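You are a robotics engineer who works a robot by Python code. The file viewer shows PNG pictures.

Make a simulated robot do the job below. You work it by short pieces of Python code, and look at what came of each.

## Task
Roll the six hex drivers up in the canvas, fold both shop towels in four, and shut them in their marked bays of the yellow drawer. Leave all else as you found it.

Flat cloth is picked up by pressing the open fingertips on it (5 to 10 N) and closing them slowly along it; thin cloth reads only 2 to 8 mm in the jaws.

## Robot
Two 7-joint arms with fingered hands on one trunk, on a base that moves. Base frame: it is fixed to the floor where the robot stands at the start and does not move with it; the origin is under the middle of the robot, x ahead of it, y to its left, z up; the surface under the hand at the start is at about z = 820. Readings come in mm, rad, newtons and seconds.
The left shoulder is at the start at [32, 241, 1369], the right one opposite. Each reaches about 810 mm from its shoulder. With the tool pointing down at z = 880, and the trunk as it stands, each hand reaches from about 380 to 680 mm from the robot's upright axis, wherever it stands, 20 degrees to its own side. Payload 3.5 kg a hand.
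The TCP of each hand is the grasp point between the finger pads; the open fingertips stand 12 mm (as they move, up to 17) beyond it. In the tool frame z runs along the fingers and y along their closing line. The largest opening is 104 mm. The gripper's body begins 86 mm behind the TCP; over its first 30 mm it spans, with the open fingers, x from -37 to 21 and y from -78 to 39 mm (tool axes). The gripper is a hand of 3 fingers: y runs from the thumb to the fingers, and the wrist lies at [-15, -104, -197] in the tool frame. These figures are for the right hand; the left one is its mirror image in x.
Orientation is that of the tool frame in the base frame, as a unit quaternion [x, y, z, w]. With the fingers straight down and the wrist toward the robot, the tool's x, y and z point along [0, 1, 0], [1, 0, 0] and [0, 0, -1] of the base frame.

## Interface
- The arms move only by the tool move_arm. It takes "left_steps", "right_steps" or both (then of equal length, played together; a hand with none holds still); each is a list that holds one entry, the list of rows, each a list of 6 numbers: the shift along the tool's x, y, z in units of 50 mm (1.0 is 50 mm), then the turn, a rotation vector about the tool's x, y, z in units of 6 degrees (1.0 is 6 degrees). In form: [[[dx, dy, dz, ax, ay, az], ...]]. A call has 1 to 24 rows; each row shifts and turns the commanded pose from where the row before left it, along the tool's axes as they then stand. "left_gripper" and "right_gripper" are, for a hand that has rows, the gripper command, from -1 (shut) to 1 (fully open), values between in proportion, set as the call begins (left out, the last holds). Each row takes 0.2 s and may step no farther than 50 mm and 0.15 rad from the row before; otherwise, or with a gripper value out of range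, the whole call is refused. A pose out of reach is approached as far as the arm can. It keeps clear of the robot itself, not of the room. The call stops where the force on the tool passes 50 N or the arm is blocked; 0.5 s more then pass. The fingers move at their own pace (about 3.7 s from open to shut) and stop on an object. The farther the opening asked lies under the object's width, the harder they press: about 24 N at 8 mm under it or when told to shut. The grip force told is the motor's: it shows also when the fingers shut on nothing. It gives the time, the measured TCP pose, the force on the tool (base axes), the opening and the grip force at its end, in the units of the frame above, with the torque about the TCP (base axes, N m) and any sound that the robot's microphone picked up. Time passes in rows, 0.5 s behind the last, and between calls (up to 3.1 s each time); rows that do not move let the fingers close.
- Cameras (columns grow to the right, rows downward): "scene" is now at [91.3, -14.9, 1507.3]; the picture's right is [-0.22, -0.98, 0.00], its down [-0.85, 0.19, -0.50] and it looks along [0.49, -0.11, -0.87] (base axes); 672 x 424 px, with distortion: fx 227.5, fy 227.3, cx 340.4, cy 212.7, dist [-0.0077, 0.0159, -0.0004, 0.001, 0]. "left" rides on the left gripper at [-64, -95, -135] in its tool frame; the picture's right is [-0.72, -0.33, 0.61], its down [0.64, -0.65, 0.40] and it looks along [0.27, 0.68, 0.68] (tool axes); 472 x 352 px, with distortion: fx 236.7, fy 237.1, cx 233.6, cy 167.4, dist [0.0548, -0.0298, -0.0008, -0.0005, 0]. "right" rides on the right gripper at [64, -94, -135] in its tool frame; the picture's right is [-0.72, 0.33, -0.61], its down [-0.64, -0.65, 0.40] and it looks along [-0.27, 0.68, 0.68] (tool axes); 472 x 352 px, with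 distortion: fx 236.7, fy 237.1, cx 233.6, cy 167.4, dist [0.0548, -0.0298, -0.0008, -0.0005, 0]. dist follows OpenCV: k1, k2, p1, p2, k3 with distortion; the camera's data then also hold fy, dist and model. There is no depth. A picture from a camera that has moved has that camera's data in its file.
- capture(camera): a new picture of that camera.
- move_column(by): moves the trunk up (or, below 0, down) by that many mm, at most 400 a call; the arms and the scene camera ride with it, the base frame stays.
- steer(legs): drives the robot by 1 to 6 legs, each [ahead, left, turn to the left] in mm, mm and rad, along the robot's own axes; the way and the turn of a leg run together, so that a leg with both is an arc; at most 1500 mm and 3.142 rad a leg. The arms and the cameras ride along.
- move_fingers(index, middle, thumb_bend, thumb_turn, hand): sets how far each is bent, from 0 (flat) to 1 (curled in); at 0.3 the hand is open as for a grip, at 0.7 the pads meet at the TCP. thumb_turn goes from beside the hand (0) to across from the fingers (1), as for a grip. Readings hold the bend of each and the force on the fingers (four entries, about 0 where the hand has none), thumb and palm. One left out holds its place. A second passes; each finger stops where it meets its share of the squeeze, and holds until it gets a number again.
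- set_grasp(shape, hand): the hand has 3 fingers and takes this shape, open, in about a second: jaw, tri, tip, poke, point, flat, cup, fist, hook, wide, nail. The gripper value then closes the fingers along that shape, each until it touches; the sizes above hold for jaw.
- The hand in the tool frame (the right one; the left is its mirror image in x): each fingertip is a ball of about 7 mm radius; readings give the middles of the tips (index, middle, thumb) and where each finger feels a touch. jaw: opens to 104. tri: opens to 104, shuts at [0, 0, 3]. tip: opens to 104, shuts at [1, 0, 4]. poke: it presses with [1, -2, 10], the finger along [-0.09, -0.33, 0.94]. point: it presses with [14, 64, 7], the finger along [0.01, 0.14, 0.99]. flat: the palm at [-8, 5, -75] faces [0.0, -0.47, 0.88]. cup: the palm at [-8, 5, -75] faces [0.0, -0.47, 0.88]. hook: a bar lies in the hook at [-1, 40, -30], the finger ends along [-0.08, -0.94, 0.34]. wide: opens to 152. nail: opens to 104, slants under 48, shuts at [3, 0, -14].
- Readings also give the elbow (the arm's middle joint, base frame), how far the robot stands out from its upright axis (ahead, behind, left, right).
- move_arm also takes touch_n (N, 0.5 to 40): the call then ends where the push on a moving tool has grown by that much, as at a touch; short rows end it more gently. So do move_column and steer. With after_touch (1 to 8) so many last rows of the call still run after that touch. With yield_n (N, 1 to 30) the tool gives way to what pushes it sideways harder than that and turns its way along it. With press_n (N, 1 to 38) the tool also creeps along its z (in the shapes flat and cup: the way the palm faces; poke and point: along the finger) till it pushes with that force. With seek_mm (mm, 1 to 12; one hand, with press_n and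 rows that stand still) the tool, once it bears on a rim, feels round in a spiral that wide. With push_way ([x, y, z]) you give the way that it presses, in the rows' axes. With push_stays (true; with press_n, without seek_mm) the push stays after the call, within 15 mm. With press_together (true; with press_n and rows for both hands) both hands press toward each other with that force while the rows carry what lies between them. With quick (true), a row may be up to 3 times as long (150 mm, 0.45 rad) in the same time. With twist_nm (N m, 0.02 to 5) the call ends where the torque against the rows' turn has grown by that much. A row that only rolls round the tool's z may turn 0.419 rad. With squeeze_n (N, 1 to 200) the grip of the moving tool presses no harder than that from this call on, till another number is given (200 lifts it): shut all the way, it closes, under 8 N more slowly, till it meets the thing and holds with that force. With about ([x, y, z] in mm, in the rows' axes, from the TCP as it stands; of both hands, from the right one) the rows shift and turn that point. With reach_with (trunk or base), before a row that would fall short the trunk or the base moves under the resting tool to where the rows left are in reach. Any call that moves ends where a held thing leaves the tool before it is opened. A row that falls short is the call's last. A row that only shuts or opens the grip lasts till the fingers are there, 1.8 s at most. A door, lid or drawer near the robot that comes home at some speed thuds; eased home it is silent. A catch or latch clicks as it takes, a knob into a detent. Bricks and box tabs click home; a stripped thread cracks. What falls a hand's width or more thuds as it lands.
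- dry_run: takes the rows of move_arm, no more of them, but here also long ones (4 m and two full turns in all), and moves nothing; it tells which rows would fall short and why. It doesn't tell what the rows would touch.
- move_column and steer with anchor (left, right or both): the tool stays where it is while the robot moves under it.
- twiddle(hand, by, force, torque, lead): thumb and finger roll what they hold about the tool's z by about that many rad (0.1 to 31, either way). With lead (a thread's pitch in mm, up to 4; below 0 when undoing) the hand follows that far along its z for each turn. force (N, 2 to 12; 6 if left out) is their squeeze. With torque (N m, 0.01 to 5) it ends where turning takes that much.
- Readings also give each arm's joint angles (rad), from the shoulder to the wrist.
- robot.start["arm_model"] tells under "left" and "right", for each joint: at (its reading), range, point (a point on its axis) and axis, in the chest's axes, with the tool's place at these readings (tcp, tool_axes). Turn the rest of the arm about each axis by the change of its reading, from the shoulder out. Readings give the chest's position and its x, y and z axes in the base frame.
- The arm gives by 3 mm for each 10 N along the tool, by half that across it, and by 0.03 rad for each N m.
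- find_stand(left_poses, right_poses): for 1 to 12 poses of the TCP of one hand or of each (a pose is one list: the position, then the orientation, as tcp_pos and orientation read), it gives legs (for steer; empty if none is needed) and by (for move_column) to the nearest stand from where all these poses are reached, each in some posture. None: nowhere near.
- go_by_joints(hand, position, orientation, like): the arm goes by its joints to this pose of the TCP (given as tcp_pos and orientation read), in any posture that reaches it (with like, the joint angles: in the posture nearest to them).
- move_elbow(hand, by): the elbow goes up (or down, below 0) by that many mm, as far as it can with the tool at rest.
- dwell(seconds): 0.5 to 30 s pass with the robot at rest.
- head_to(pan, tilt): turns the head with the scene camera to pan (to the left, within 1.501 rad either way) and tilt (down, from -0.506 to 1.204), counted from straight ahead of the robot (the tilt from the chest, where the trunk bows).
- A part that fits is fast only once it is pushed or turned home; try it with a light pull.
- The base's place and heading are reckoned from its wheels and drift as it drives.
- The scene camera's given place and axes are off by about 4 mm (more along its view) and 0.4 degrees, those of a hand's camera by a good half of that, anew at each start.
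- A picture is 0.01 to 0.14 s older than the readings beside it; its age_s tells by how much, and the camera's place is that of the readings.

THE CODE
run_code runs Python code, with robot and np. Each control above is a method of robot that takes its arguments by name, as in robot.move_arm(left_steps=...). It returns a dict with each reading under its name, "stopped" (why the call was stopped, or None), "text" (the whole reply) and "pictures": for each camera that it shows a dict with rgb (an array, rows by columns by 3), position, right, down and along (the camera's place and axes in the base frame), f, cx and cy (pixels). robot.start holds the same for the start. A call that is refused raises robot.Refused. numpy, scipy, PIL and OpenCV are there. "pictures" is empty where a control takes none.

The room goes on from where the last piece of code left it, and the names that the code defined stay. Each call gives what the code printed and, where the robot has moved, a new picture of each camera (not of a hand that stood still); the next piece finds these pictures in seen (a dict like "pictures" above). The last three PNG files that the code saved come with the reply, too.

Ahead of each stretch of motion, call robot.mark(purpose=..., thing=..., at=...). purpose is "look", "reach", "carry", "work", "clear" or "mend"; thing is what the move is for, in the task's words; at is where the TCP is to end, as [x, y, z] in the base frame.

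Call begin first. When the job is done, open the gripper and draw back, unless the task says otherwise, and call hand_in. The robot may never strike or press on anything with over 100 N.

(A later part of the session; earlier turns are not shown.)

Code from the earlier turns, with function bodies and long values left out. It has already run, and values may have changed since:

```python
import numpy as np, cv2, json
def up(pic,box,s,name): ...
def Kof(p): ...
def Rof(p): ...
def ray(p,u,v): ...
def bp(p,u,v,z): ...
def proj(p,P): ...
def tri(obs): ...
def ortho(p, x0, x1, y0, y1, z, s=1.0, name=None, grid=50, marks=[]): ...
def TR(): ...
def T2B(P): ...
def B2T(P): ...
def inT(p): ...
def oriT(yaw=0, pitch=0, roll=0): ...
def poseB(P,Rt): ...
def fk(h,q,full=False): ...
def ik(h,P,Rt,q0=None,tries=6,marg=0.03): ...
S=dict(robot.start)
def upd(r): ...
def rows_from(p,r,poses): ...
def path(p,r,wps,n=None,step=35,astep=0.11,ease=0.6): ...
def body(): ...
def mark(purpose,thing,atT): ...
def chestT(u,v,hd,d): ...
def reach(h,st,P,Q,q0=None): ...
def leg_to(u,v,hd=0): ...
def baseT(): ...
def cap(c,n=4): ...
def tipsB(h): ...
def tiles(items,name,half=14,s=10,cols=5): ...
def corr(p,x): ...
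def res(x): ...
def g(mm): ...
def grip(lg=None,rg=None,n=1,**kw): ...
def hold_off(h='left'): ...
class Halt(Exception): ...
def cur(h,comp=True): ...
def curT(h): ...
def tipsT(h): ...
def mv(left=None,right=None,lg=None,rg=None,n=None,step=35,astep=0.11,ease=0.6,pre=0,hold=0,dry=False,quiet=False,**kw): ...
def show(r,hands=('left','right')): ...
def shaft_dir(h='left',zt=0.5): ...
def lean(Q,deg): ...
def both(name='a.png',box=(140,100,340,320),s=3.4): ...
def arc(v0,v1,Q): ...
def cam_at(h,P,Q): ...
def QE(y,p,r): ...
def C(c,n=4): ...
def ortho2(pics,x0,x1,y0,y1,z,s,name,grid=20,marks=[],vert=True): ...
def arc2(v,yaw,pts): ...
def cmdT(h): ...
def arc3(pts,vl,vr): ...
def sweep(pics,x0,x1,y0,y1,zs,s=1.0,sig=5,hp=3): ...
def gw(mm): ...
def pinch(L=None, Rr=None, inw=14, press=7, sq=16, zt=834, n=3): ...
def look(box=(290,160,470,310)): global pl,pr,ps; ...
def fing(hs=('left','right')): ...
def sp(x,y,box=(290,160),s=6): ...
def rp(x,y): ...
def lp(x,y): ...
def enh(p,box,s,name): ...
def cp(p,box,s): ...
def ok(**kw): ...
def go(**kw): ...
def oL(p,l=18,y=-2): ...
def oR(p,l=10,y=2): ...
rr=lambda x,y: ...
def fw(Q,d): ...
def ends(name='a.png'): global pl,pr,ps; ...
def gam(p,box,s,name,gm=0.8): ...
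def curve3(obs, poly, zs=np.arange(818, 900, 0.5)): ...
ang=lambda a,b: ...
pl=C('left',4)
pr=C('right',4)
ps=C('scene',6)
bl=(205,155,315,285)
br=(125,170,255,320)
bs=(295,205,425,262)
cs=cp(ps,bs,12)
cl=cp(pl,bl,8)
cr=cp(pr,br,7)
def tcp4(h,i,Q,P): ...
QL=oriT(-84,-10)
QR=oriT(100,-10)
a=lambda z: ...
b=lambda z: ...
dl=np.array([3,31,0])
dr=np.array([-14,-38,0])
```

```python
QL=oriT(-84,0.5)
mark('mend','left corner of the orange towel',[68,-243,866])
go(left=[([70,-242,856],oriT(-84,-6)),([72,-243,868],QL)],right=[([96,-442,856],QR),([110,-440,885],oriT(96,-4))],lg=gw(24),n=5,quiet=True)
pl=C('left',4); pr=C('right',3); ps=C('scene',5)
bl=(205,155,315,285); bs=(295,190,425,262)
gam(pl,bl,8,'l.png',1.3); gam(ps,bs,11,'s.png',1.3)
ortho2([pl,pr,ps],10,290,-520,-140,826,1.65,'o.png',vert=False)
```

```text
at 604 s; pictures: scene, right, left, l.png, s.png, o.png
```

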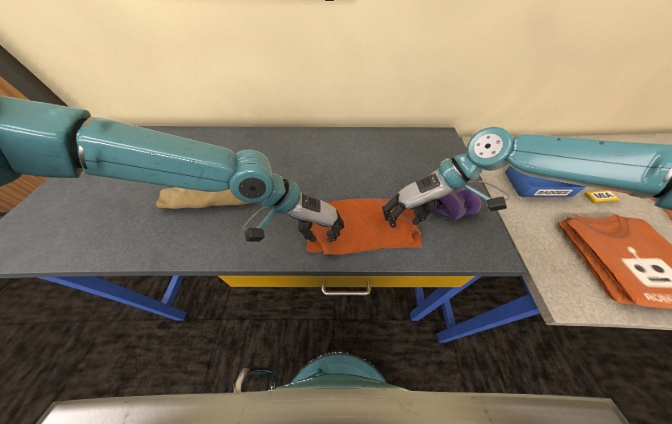

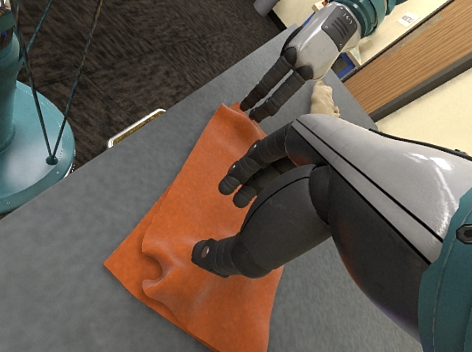

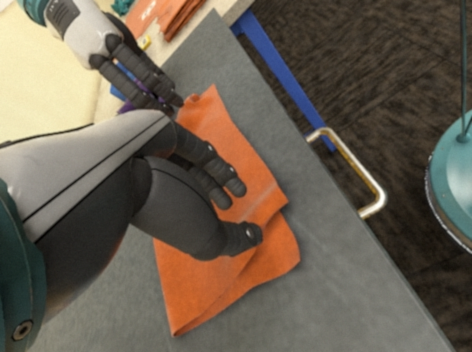

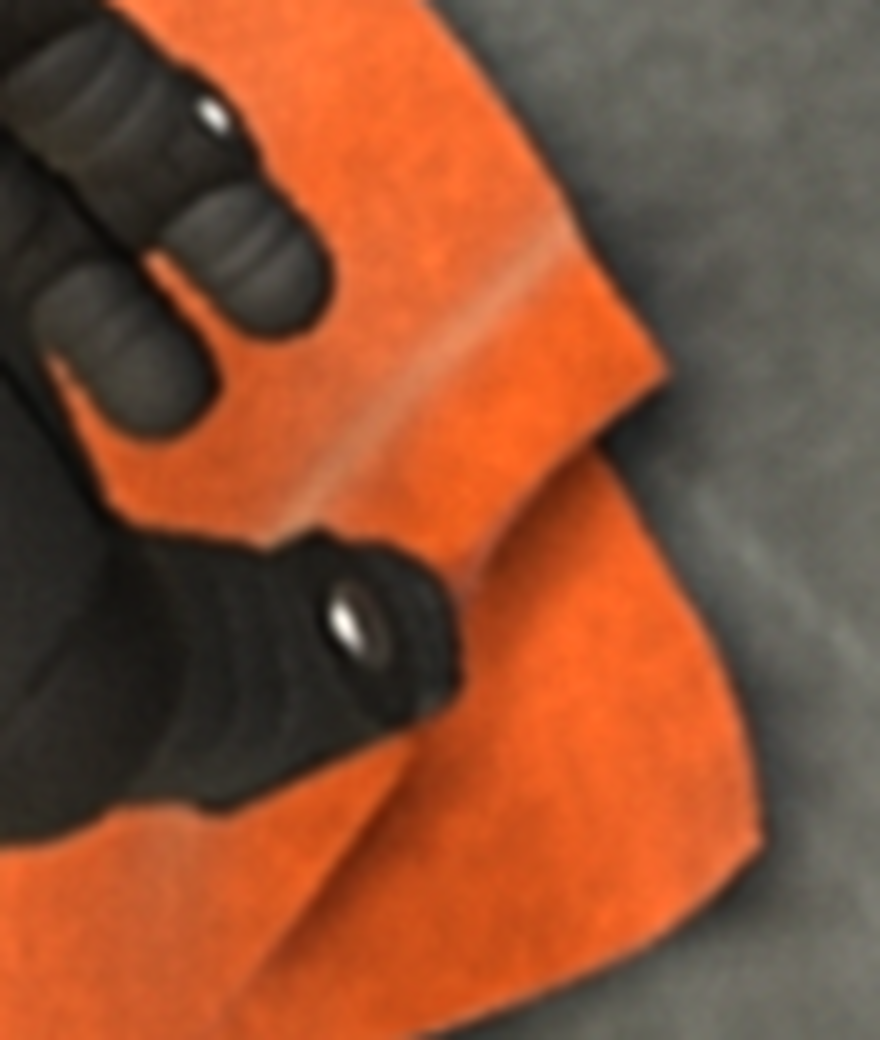

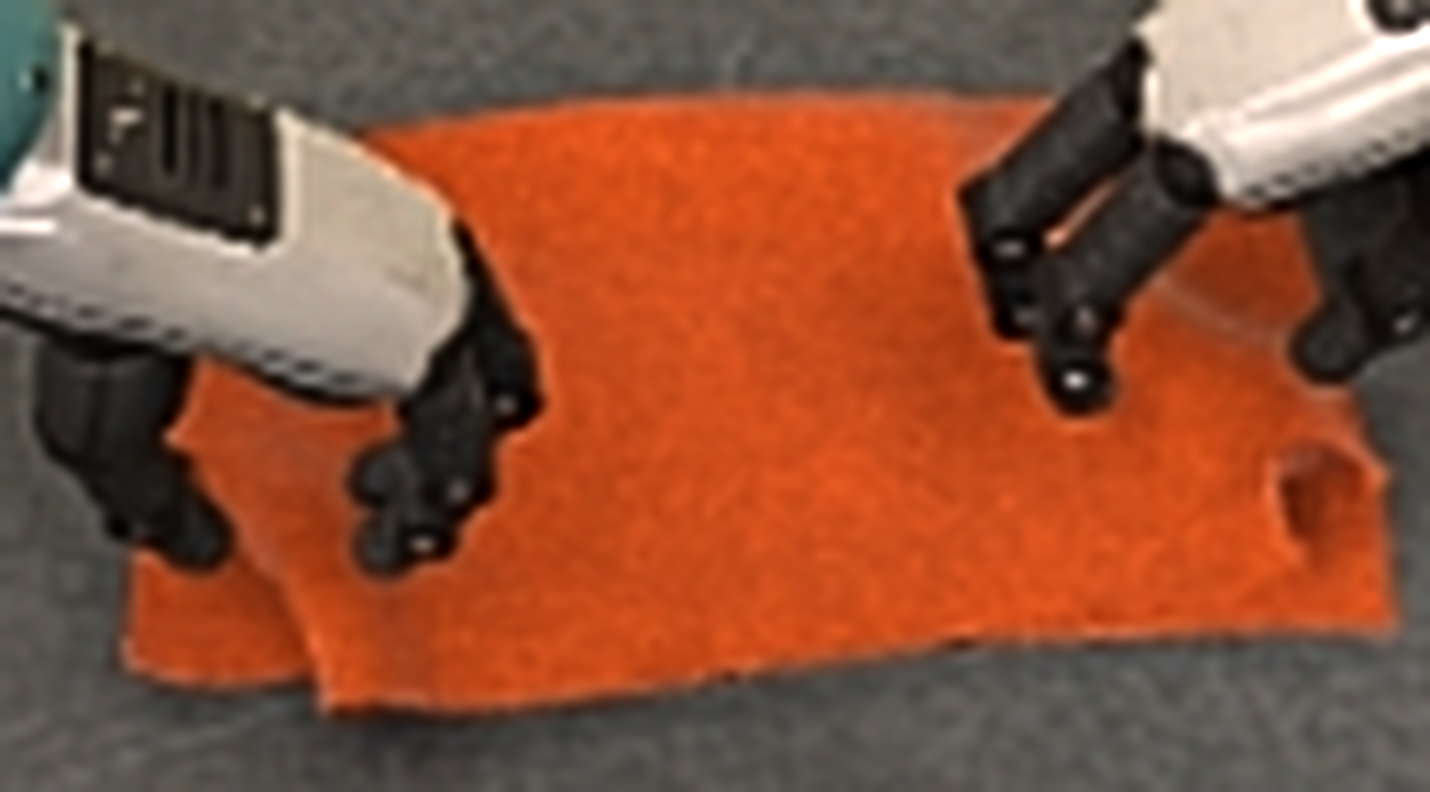

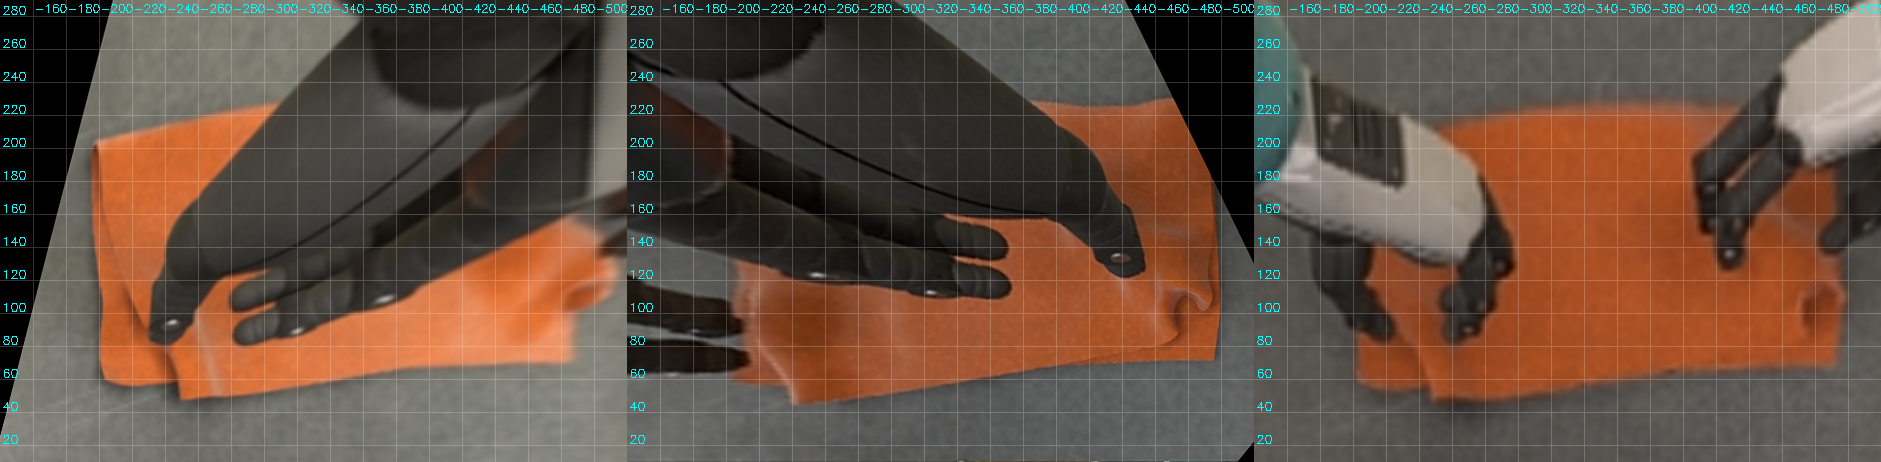

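```python
cs=cp(ps,bs,11); cl=cp(pl,bl,8)
br=(195,85,275,165); gam(pr,br,12,'r.png',1.3)
br2=(95,215,215,335); gam(pr,br2,8,'b.png',1.3)
print('corner',tri([cl(670,375),cs(322,712)]))
print('lower',tri([cl(765,845),cs(124,660)]))
for q in((600,440),(520,510),(470,590),(400,770),(300,920)):
    print(curve3(cl(*q),[cs(322,712),cs(315,660),cs(285,590),cs(240,530),cs(205,480),cs(165,435)]))
print('edge',[curve3(cl(*q),[cs(322,712),cs(400,708),cs(480,712),cs(600,700),cs(750,675)]) for q in((620,300),(570,220),(500,100))])
```

```text
corner (array([  47.1, -248.6,  826.9]), [[0.3, -0.0], [0.0, -0.1]])
lower (array([  59.4, -203.2,  826.8]), [[-0.2, 0.0], [-0.0, 0.0]])
(array([  57.6, -246.8,  826.5]), 0.02)
(array([  67.4, -242.4,  831. ]), 0.02)
(array([  76.9, -238.4,  829.5]), 0.02)
(array([  94.2, -227.2,  825. ]), 0.03)
(array([ 107.1, -216. ,  832. ]), 0.0)
edge [(array([  50. , -262.6,  822. ]), 0.01), (array([  52.4, -278. ,  818. ]), 0.31), (array([  53.7, -299.2,  818. ]), 0.27)]
at 604 s; pictures: r.png, b.png
```

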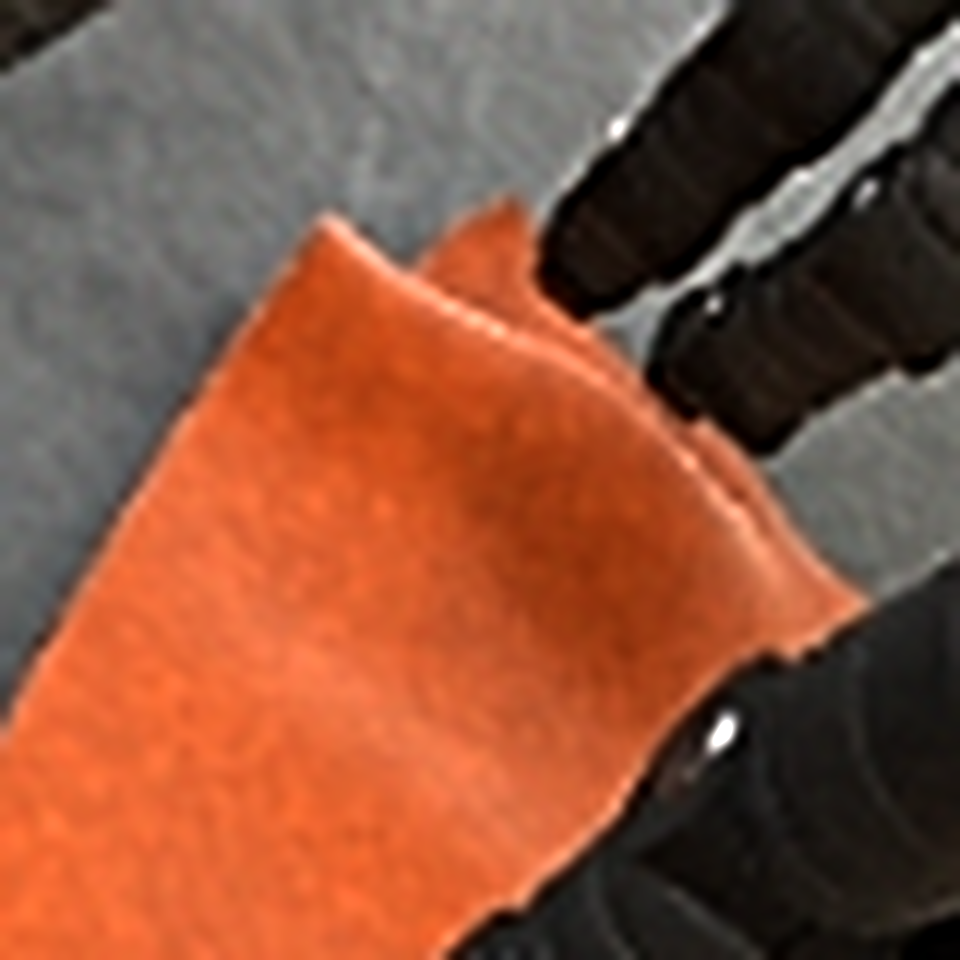

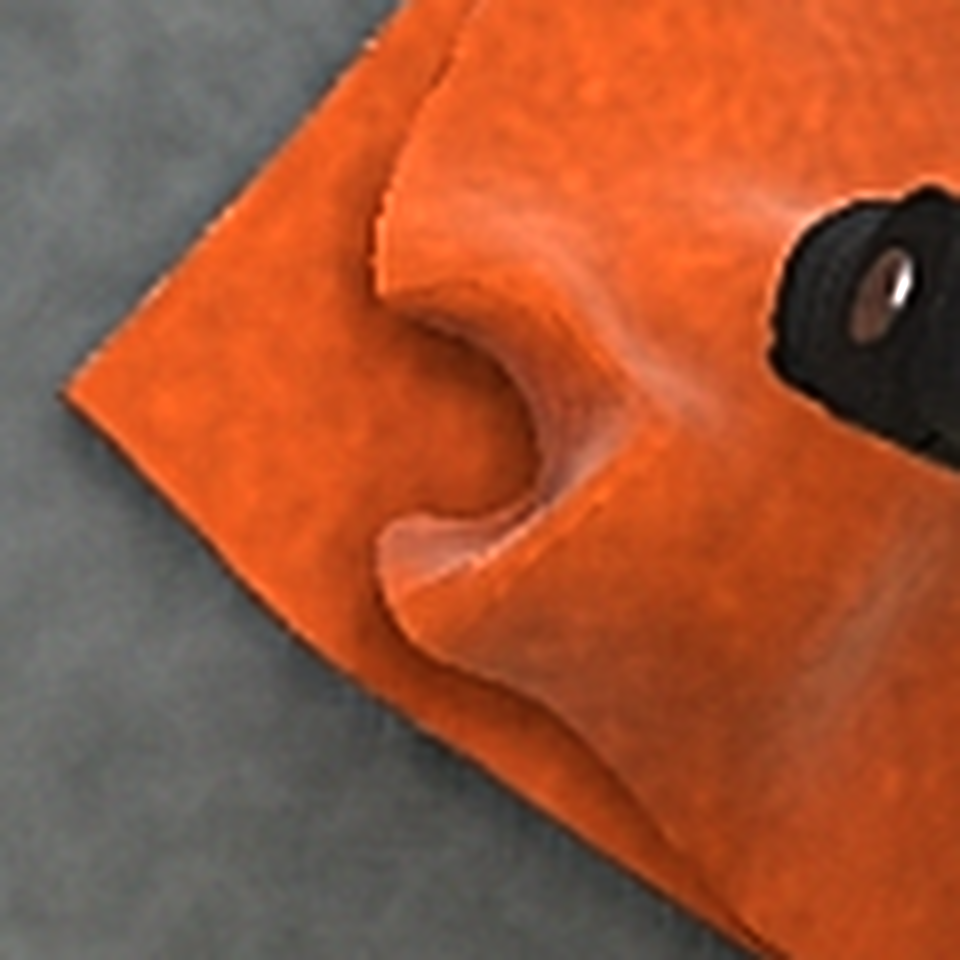

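```python
QL=oriT(-88,0.5); QR=oriT(92,0.5)
mark('reach','middle line of the orange towel',[200,-344,834])
go(left=[([130,-255,885],QL),([200,-310,880],QL),([200,-344,856],QL)],right=[([90,-420,880],QR),([76,-375,872],QR),([76,-349,856],QR)],lg=gw(50),rg=gw(50),n=9)
look((250,160,450,300))
ortho2([pl,pr,ps],10,290,-520,-140,826,1.65,'o.png',vert=False,marks=[(76,-349),(200,-344)])
```

```text
L [ 199.4 -344.5  854.3] ypr [-88.3   0.9  -0.2] F [-0.2 -0.1 -0.4] gap 48.5 grip 0.1 q [1.51, 0.04, -1.78, 0.88, 2.08, -0.84, -0.94]
R [  75.1 -348.3  856.6] ypr [92.   0.3 -0.1] F [-0.5 -0.1  0.1] gap 47.2 grip 0.1 q [1.62, 0.64, -1.94, 1.81, 1.8, -0.61, -0.65]
at 606 s; pictures: scene, right, left, a.png, s.png, o.png
```

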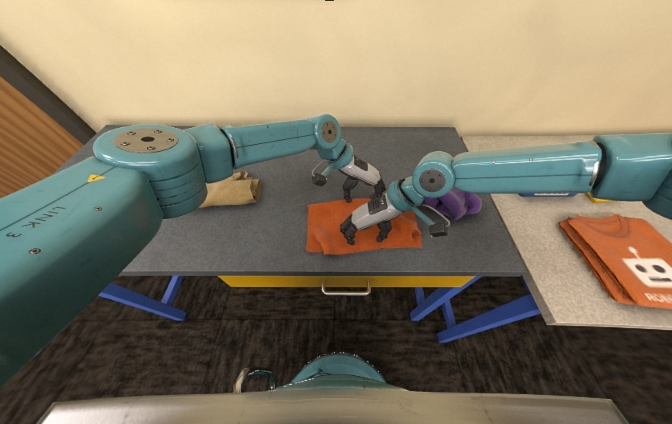

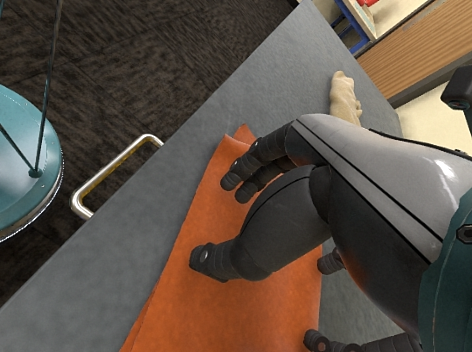

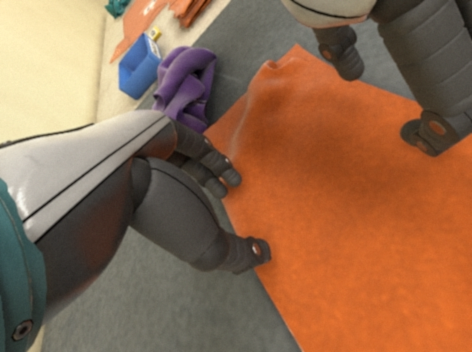

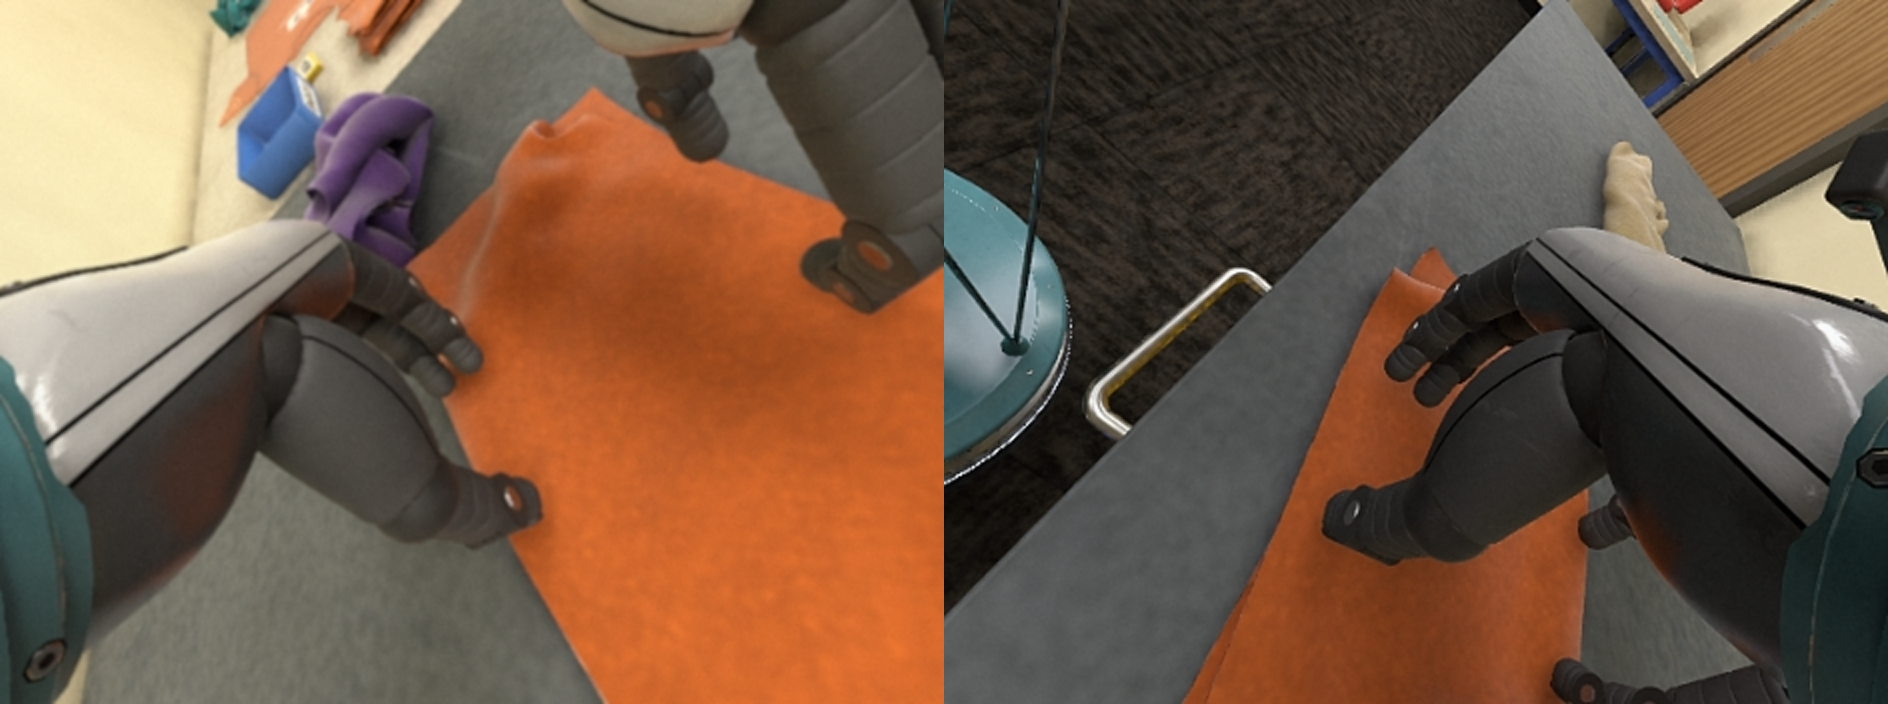

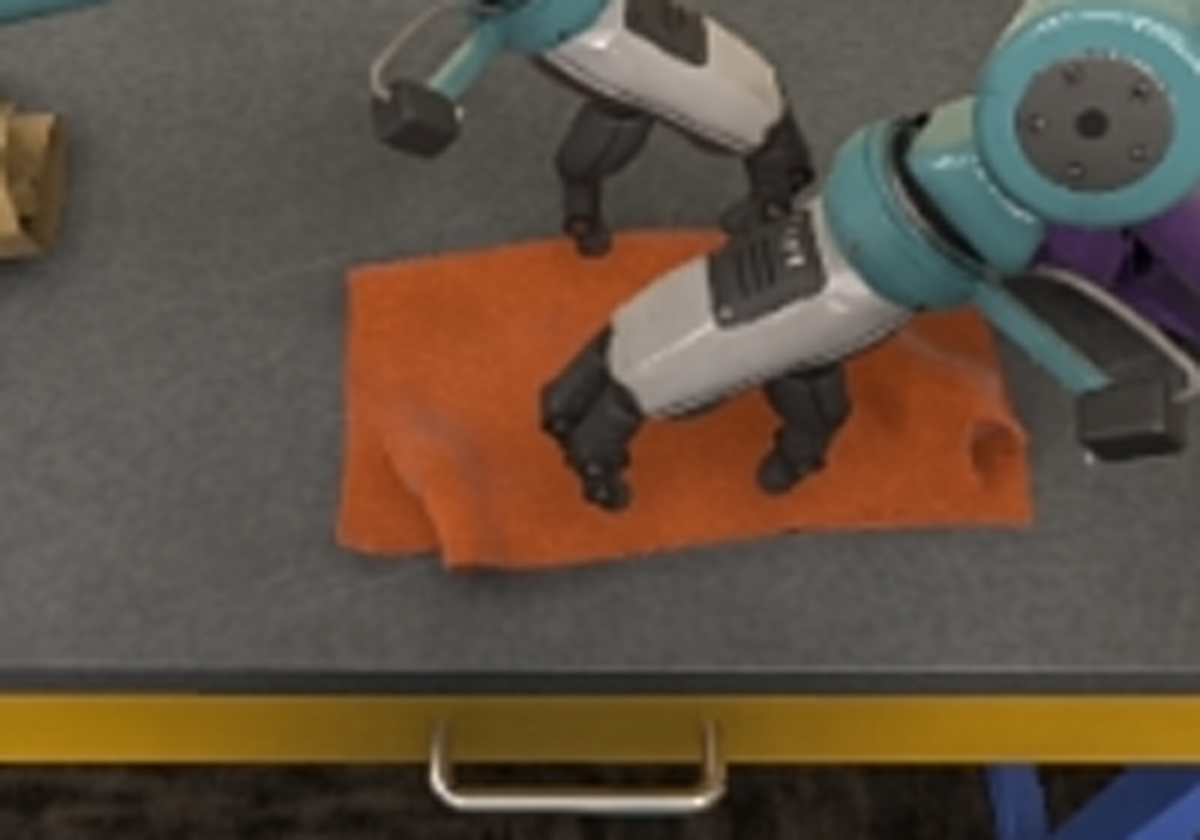

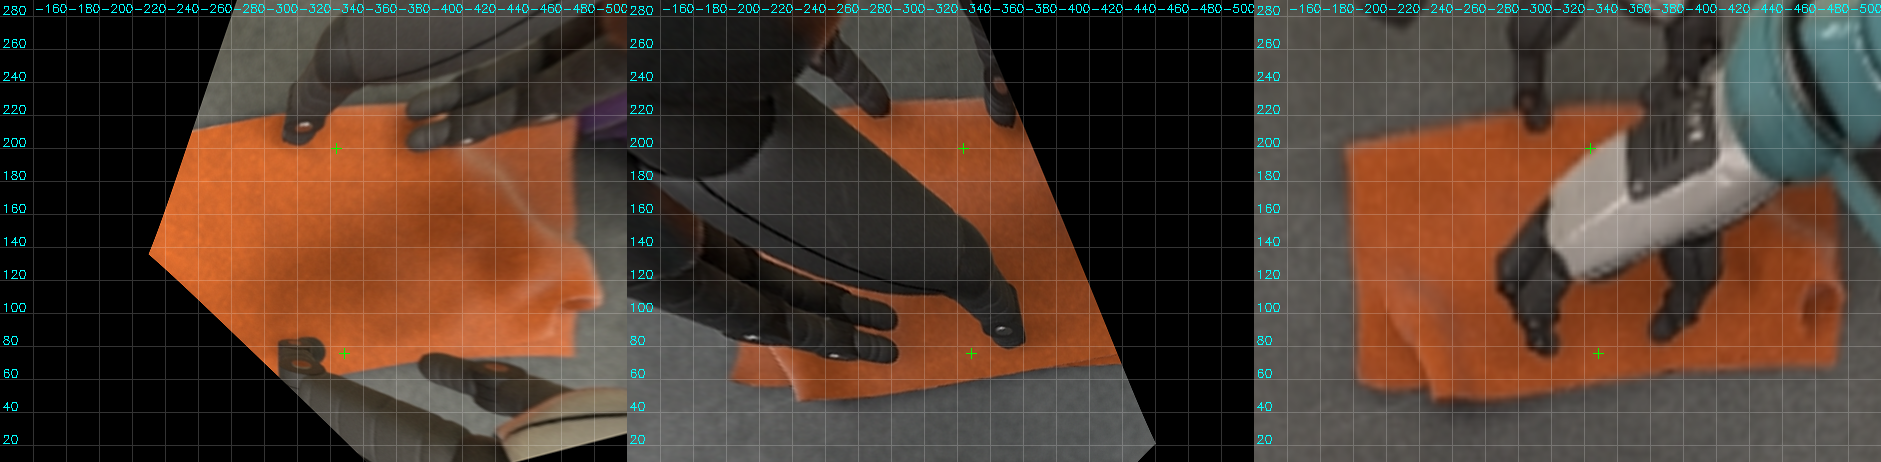

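```python
QL=oriT(-86,0.5); QR=oriT(95,0.5)
pinch(L=(202,-343,QL),Rr=(80,-349,QR),inw=0,press=7,sq=14,zt=836,n=4)
mark('work','fold the orange towel in four',[202,-343,880])
go(left=[([202,-343,880],QL)],right=[([80,-349,880],QR)],n=5)
look((250,160,450,300))
```

```text
L [ 202.1 -344.9  833.8] ypr [-85.9   0.4   0.2] F [-0.3 -0.8  7.7] gap 2.1 grip 3.1 q [1.46, 0.02, -1.77, 0.84, 2.05, -0.8, -0.94]
R [  81.2 -348.2  834.2] ypr [95.   0.6  0.1] F [-0.2  1.7  7.7] gap 0.0 grip 7.5 q [1.55, 0.61, -1.91, 1.71, 1.84, -0.65, -0.79]
left [[-6.6, 5.1, 4.7], [10.9, 6.8, 3.4], [1.4, -13.9, 4.6]]
right [[5.6, 8.2, 5.4], [-11.1, 3.0, 4.2], [-0.4, -13.9, 3.3]]
L [ 201.9 -341.3  877.7] ypr [-85.8   0.8   0.1] F [-1.5 -0.7 -1. ] gap 0.0 grip 13.9 q [1.55, 0.08, -1.76, 0.98, 2.02, -0.83, -0.83]
R [  79.2 -350.3  878.3] ypr [95.1  0.8  0.3] F [ 0.3  0.3 -1. ] gap 0.0 grip 13.8 q [1.63, 0.65, -1.87, 1.8, 1.85, -0.72, -0.71]
at 613 s; pictures: scene, right, left, a.png, s.png
```

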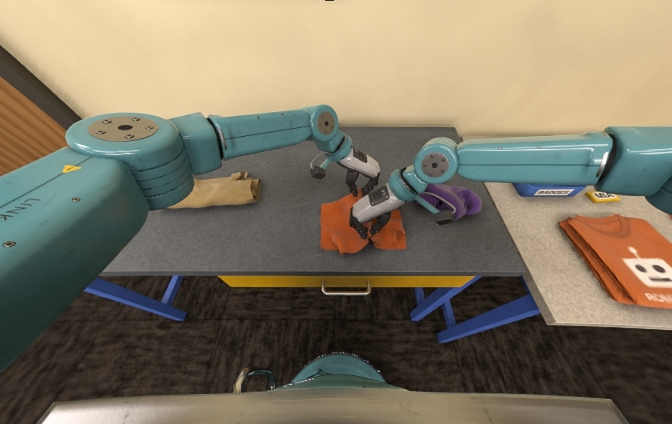

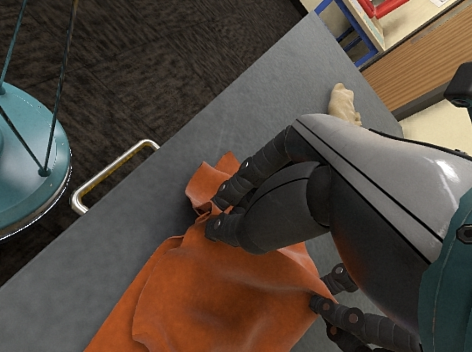

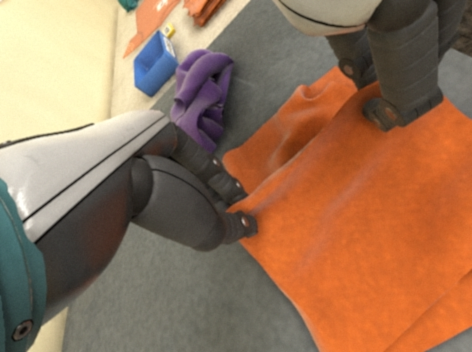

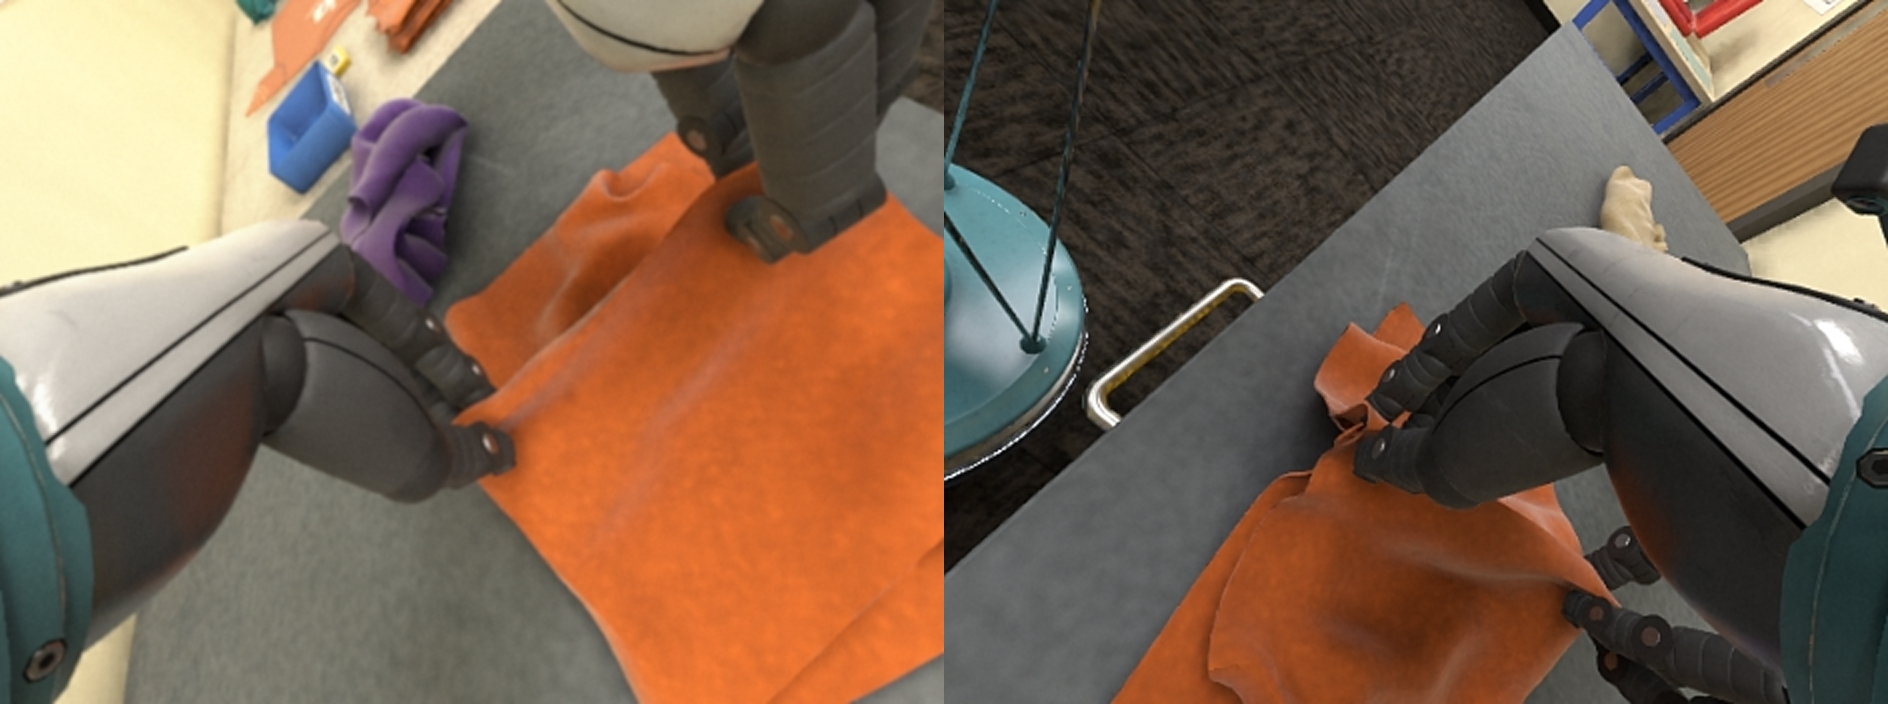

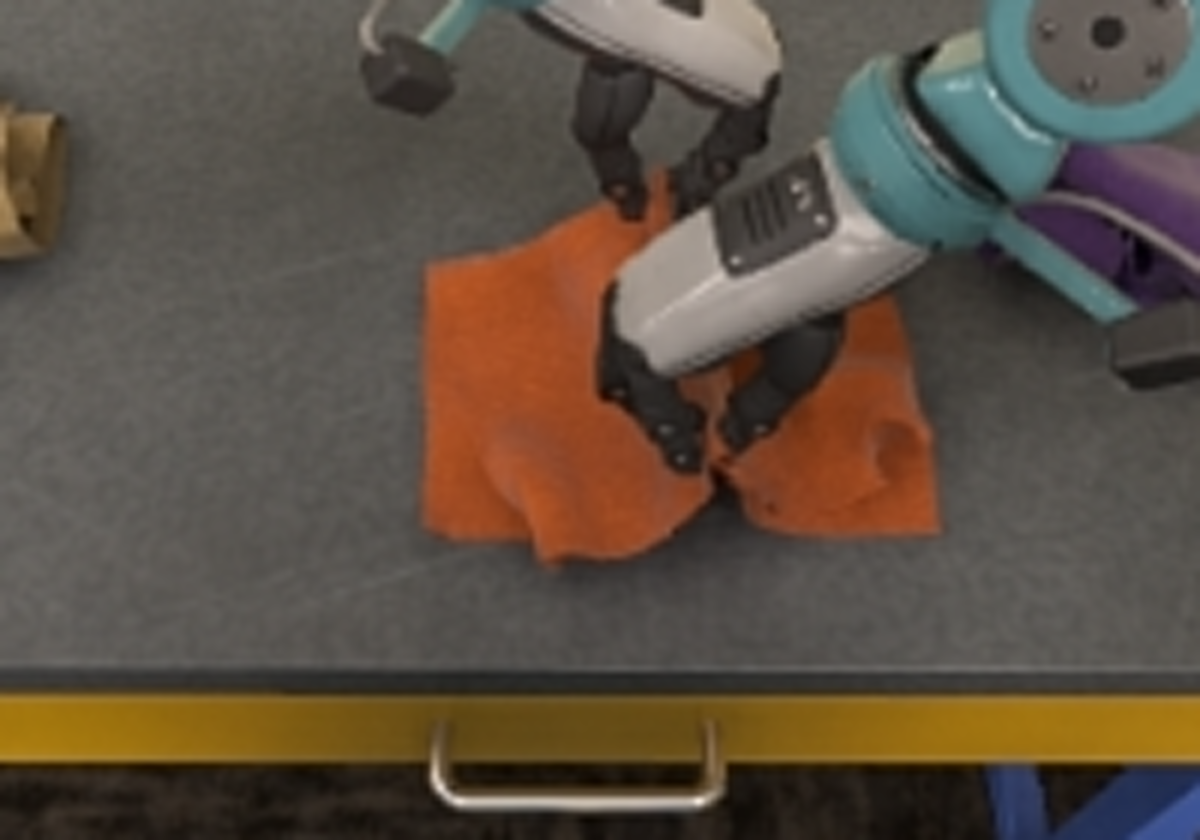

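```python
mark('work','fold the orange towel in four',[196,-300,985])
go(left=[([202,-340,930],QL),([198,-305,985],oriT(-88,0.5))],right=[([79,-347,930],QR),([75,-309,985],oriT(92,0.5))],n=8)
r=upd(robot.dwell(seconds=0.5))
look((250,130,450,290))
```

```text
L [ 198.5 -305.4  985.1] ypr [-88.3   0.7  -0.1] F [-1.6 -0.1 -1.1] gap 0.0 grip 13.7 q [1.75, 0.24, -1.7, 1.17, 2.08, -0.99, -0.77]
R [  74.7 -308.4  984.6] ypr [91.9  0.5 -0.2] F [ 1.2  0.2 -0.3] gap 0.0 grip 14.3 q [1.86, 0.58, -1.81, 1.89, 1.91, -0.79, -0.44]
at 616 s; pictures: scene, right, left, a.png, s.png
```

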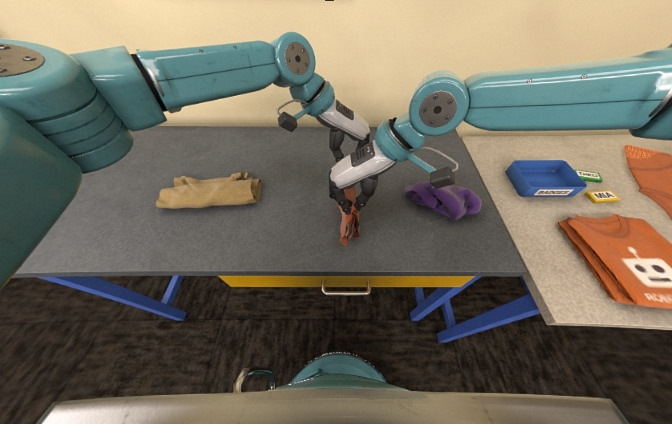

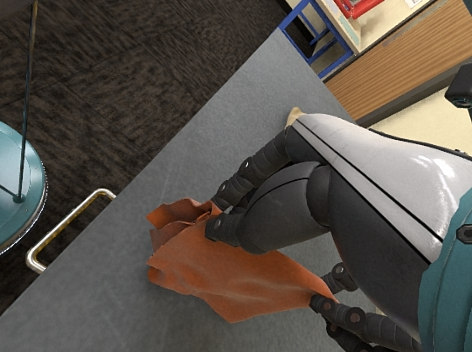

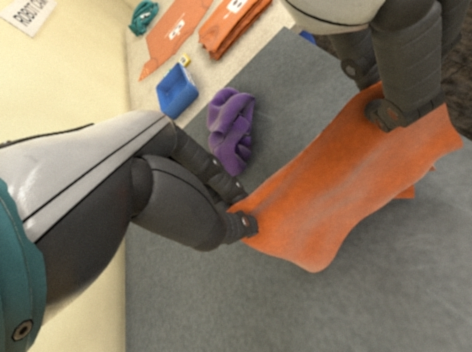

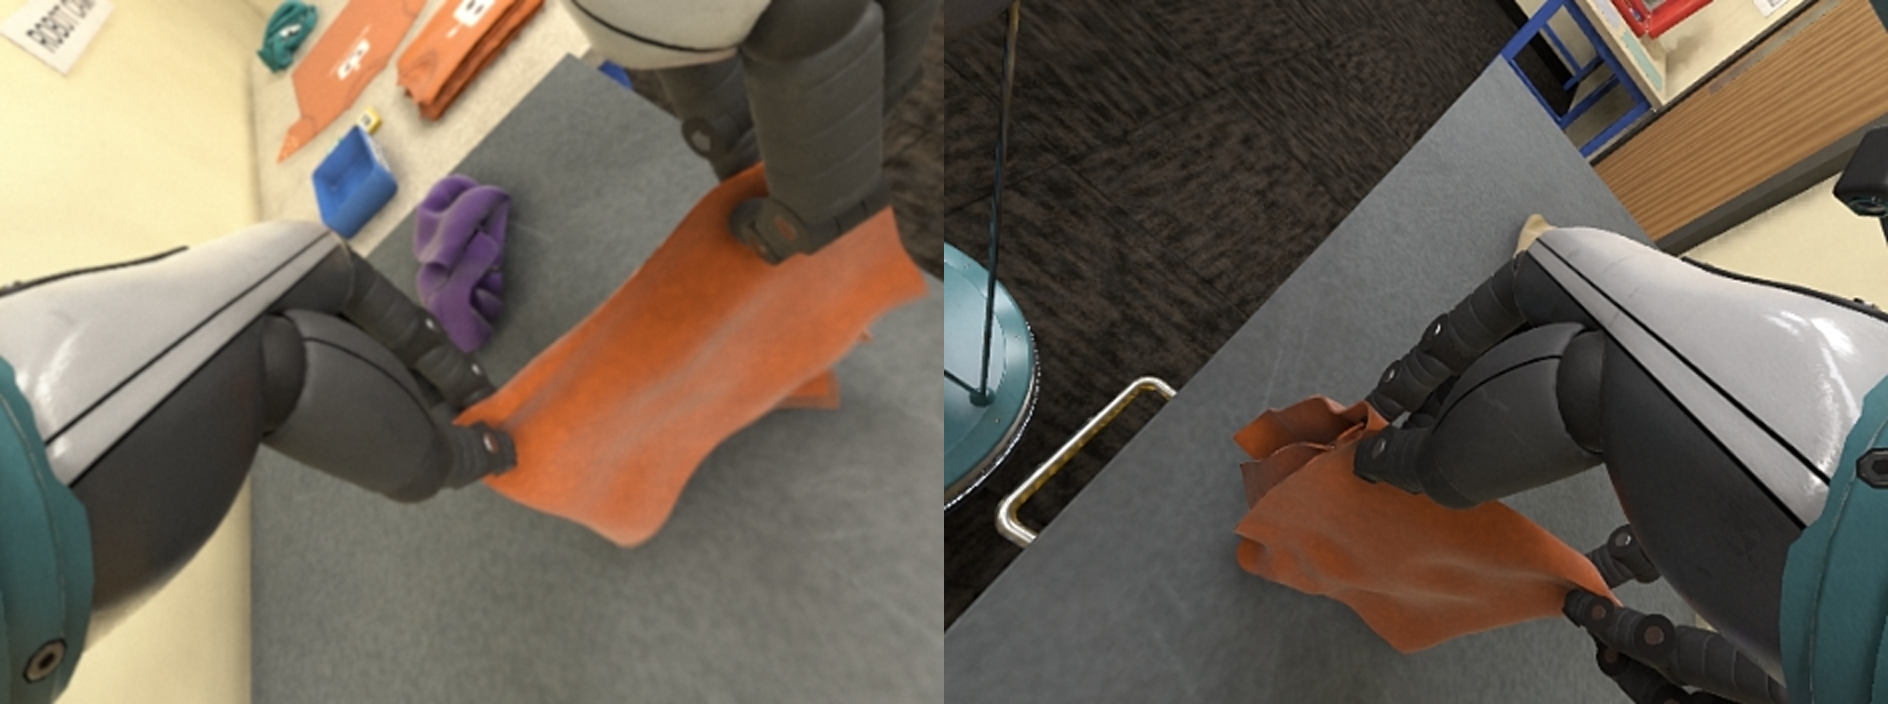

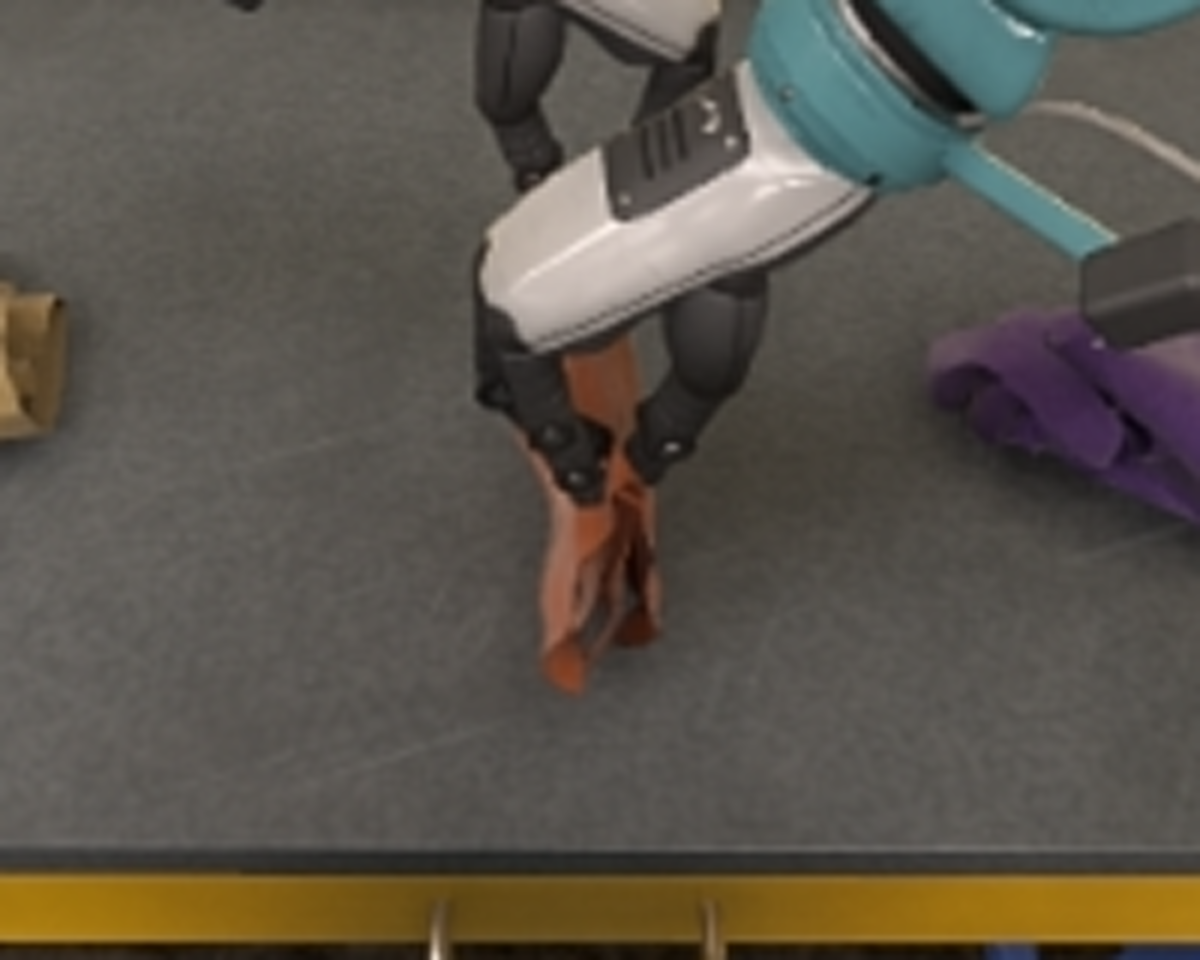

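```python
pl=C('left',3); pr=C('right',3); ps=C('scene',5)
bl=(290,85,472,285); br=(135,185,255,335); bs=(330,200,370,255)
gam(pl,bl,5,'l.png',1.2); gam(pr,br,7,'r.png',1.0); gam(ps,bs,16,'s.png',1.0);
```

```text
at 617 s; pictures: l.png, r.png, s.png
```

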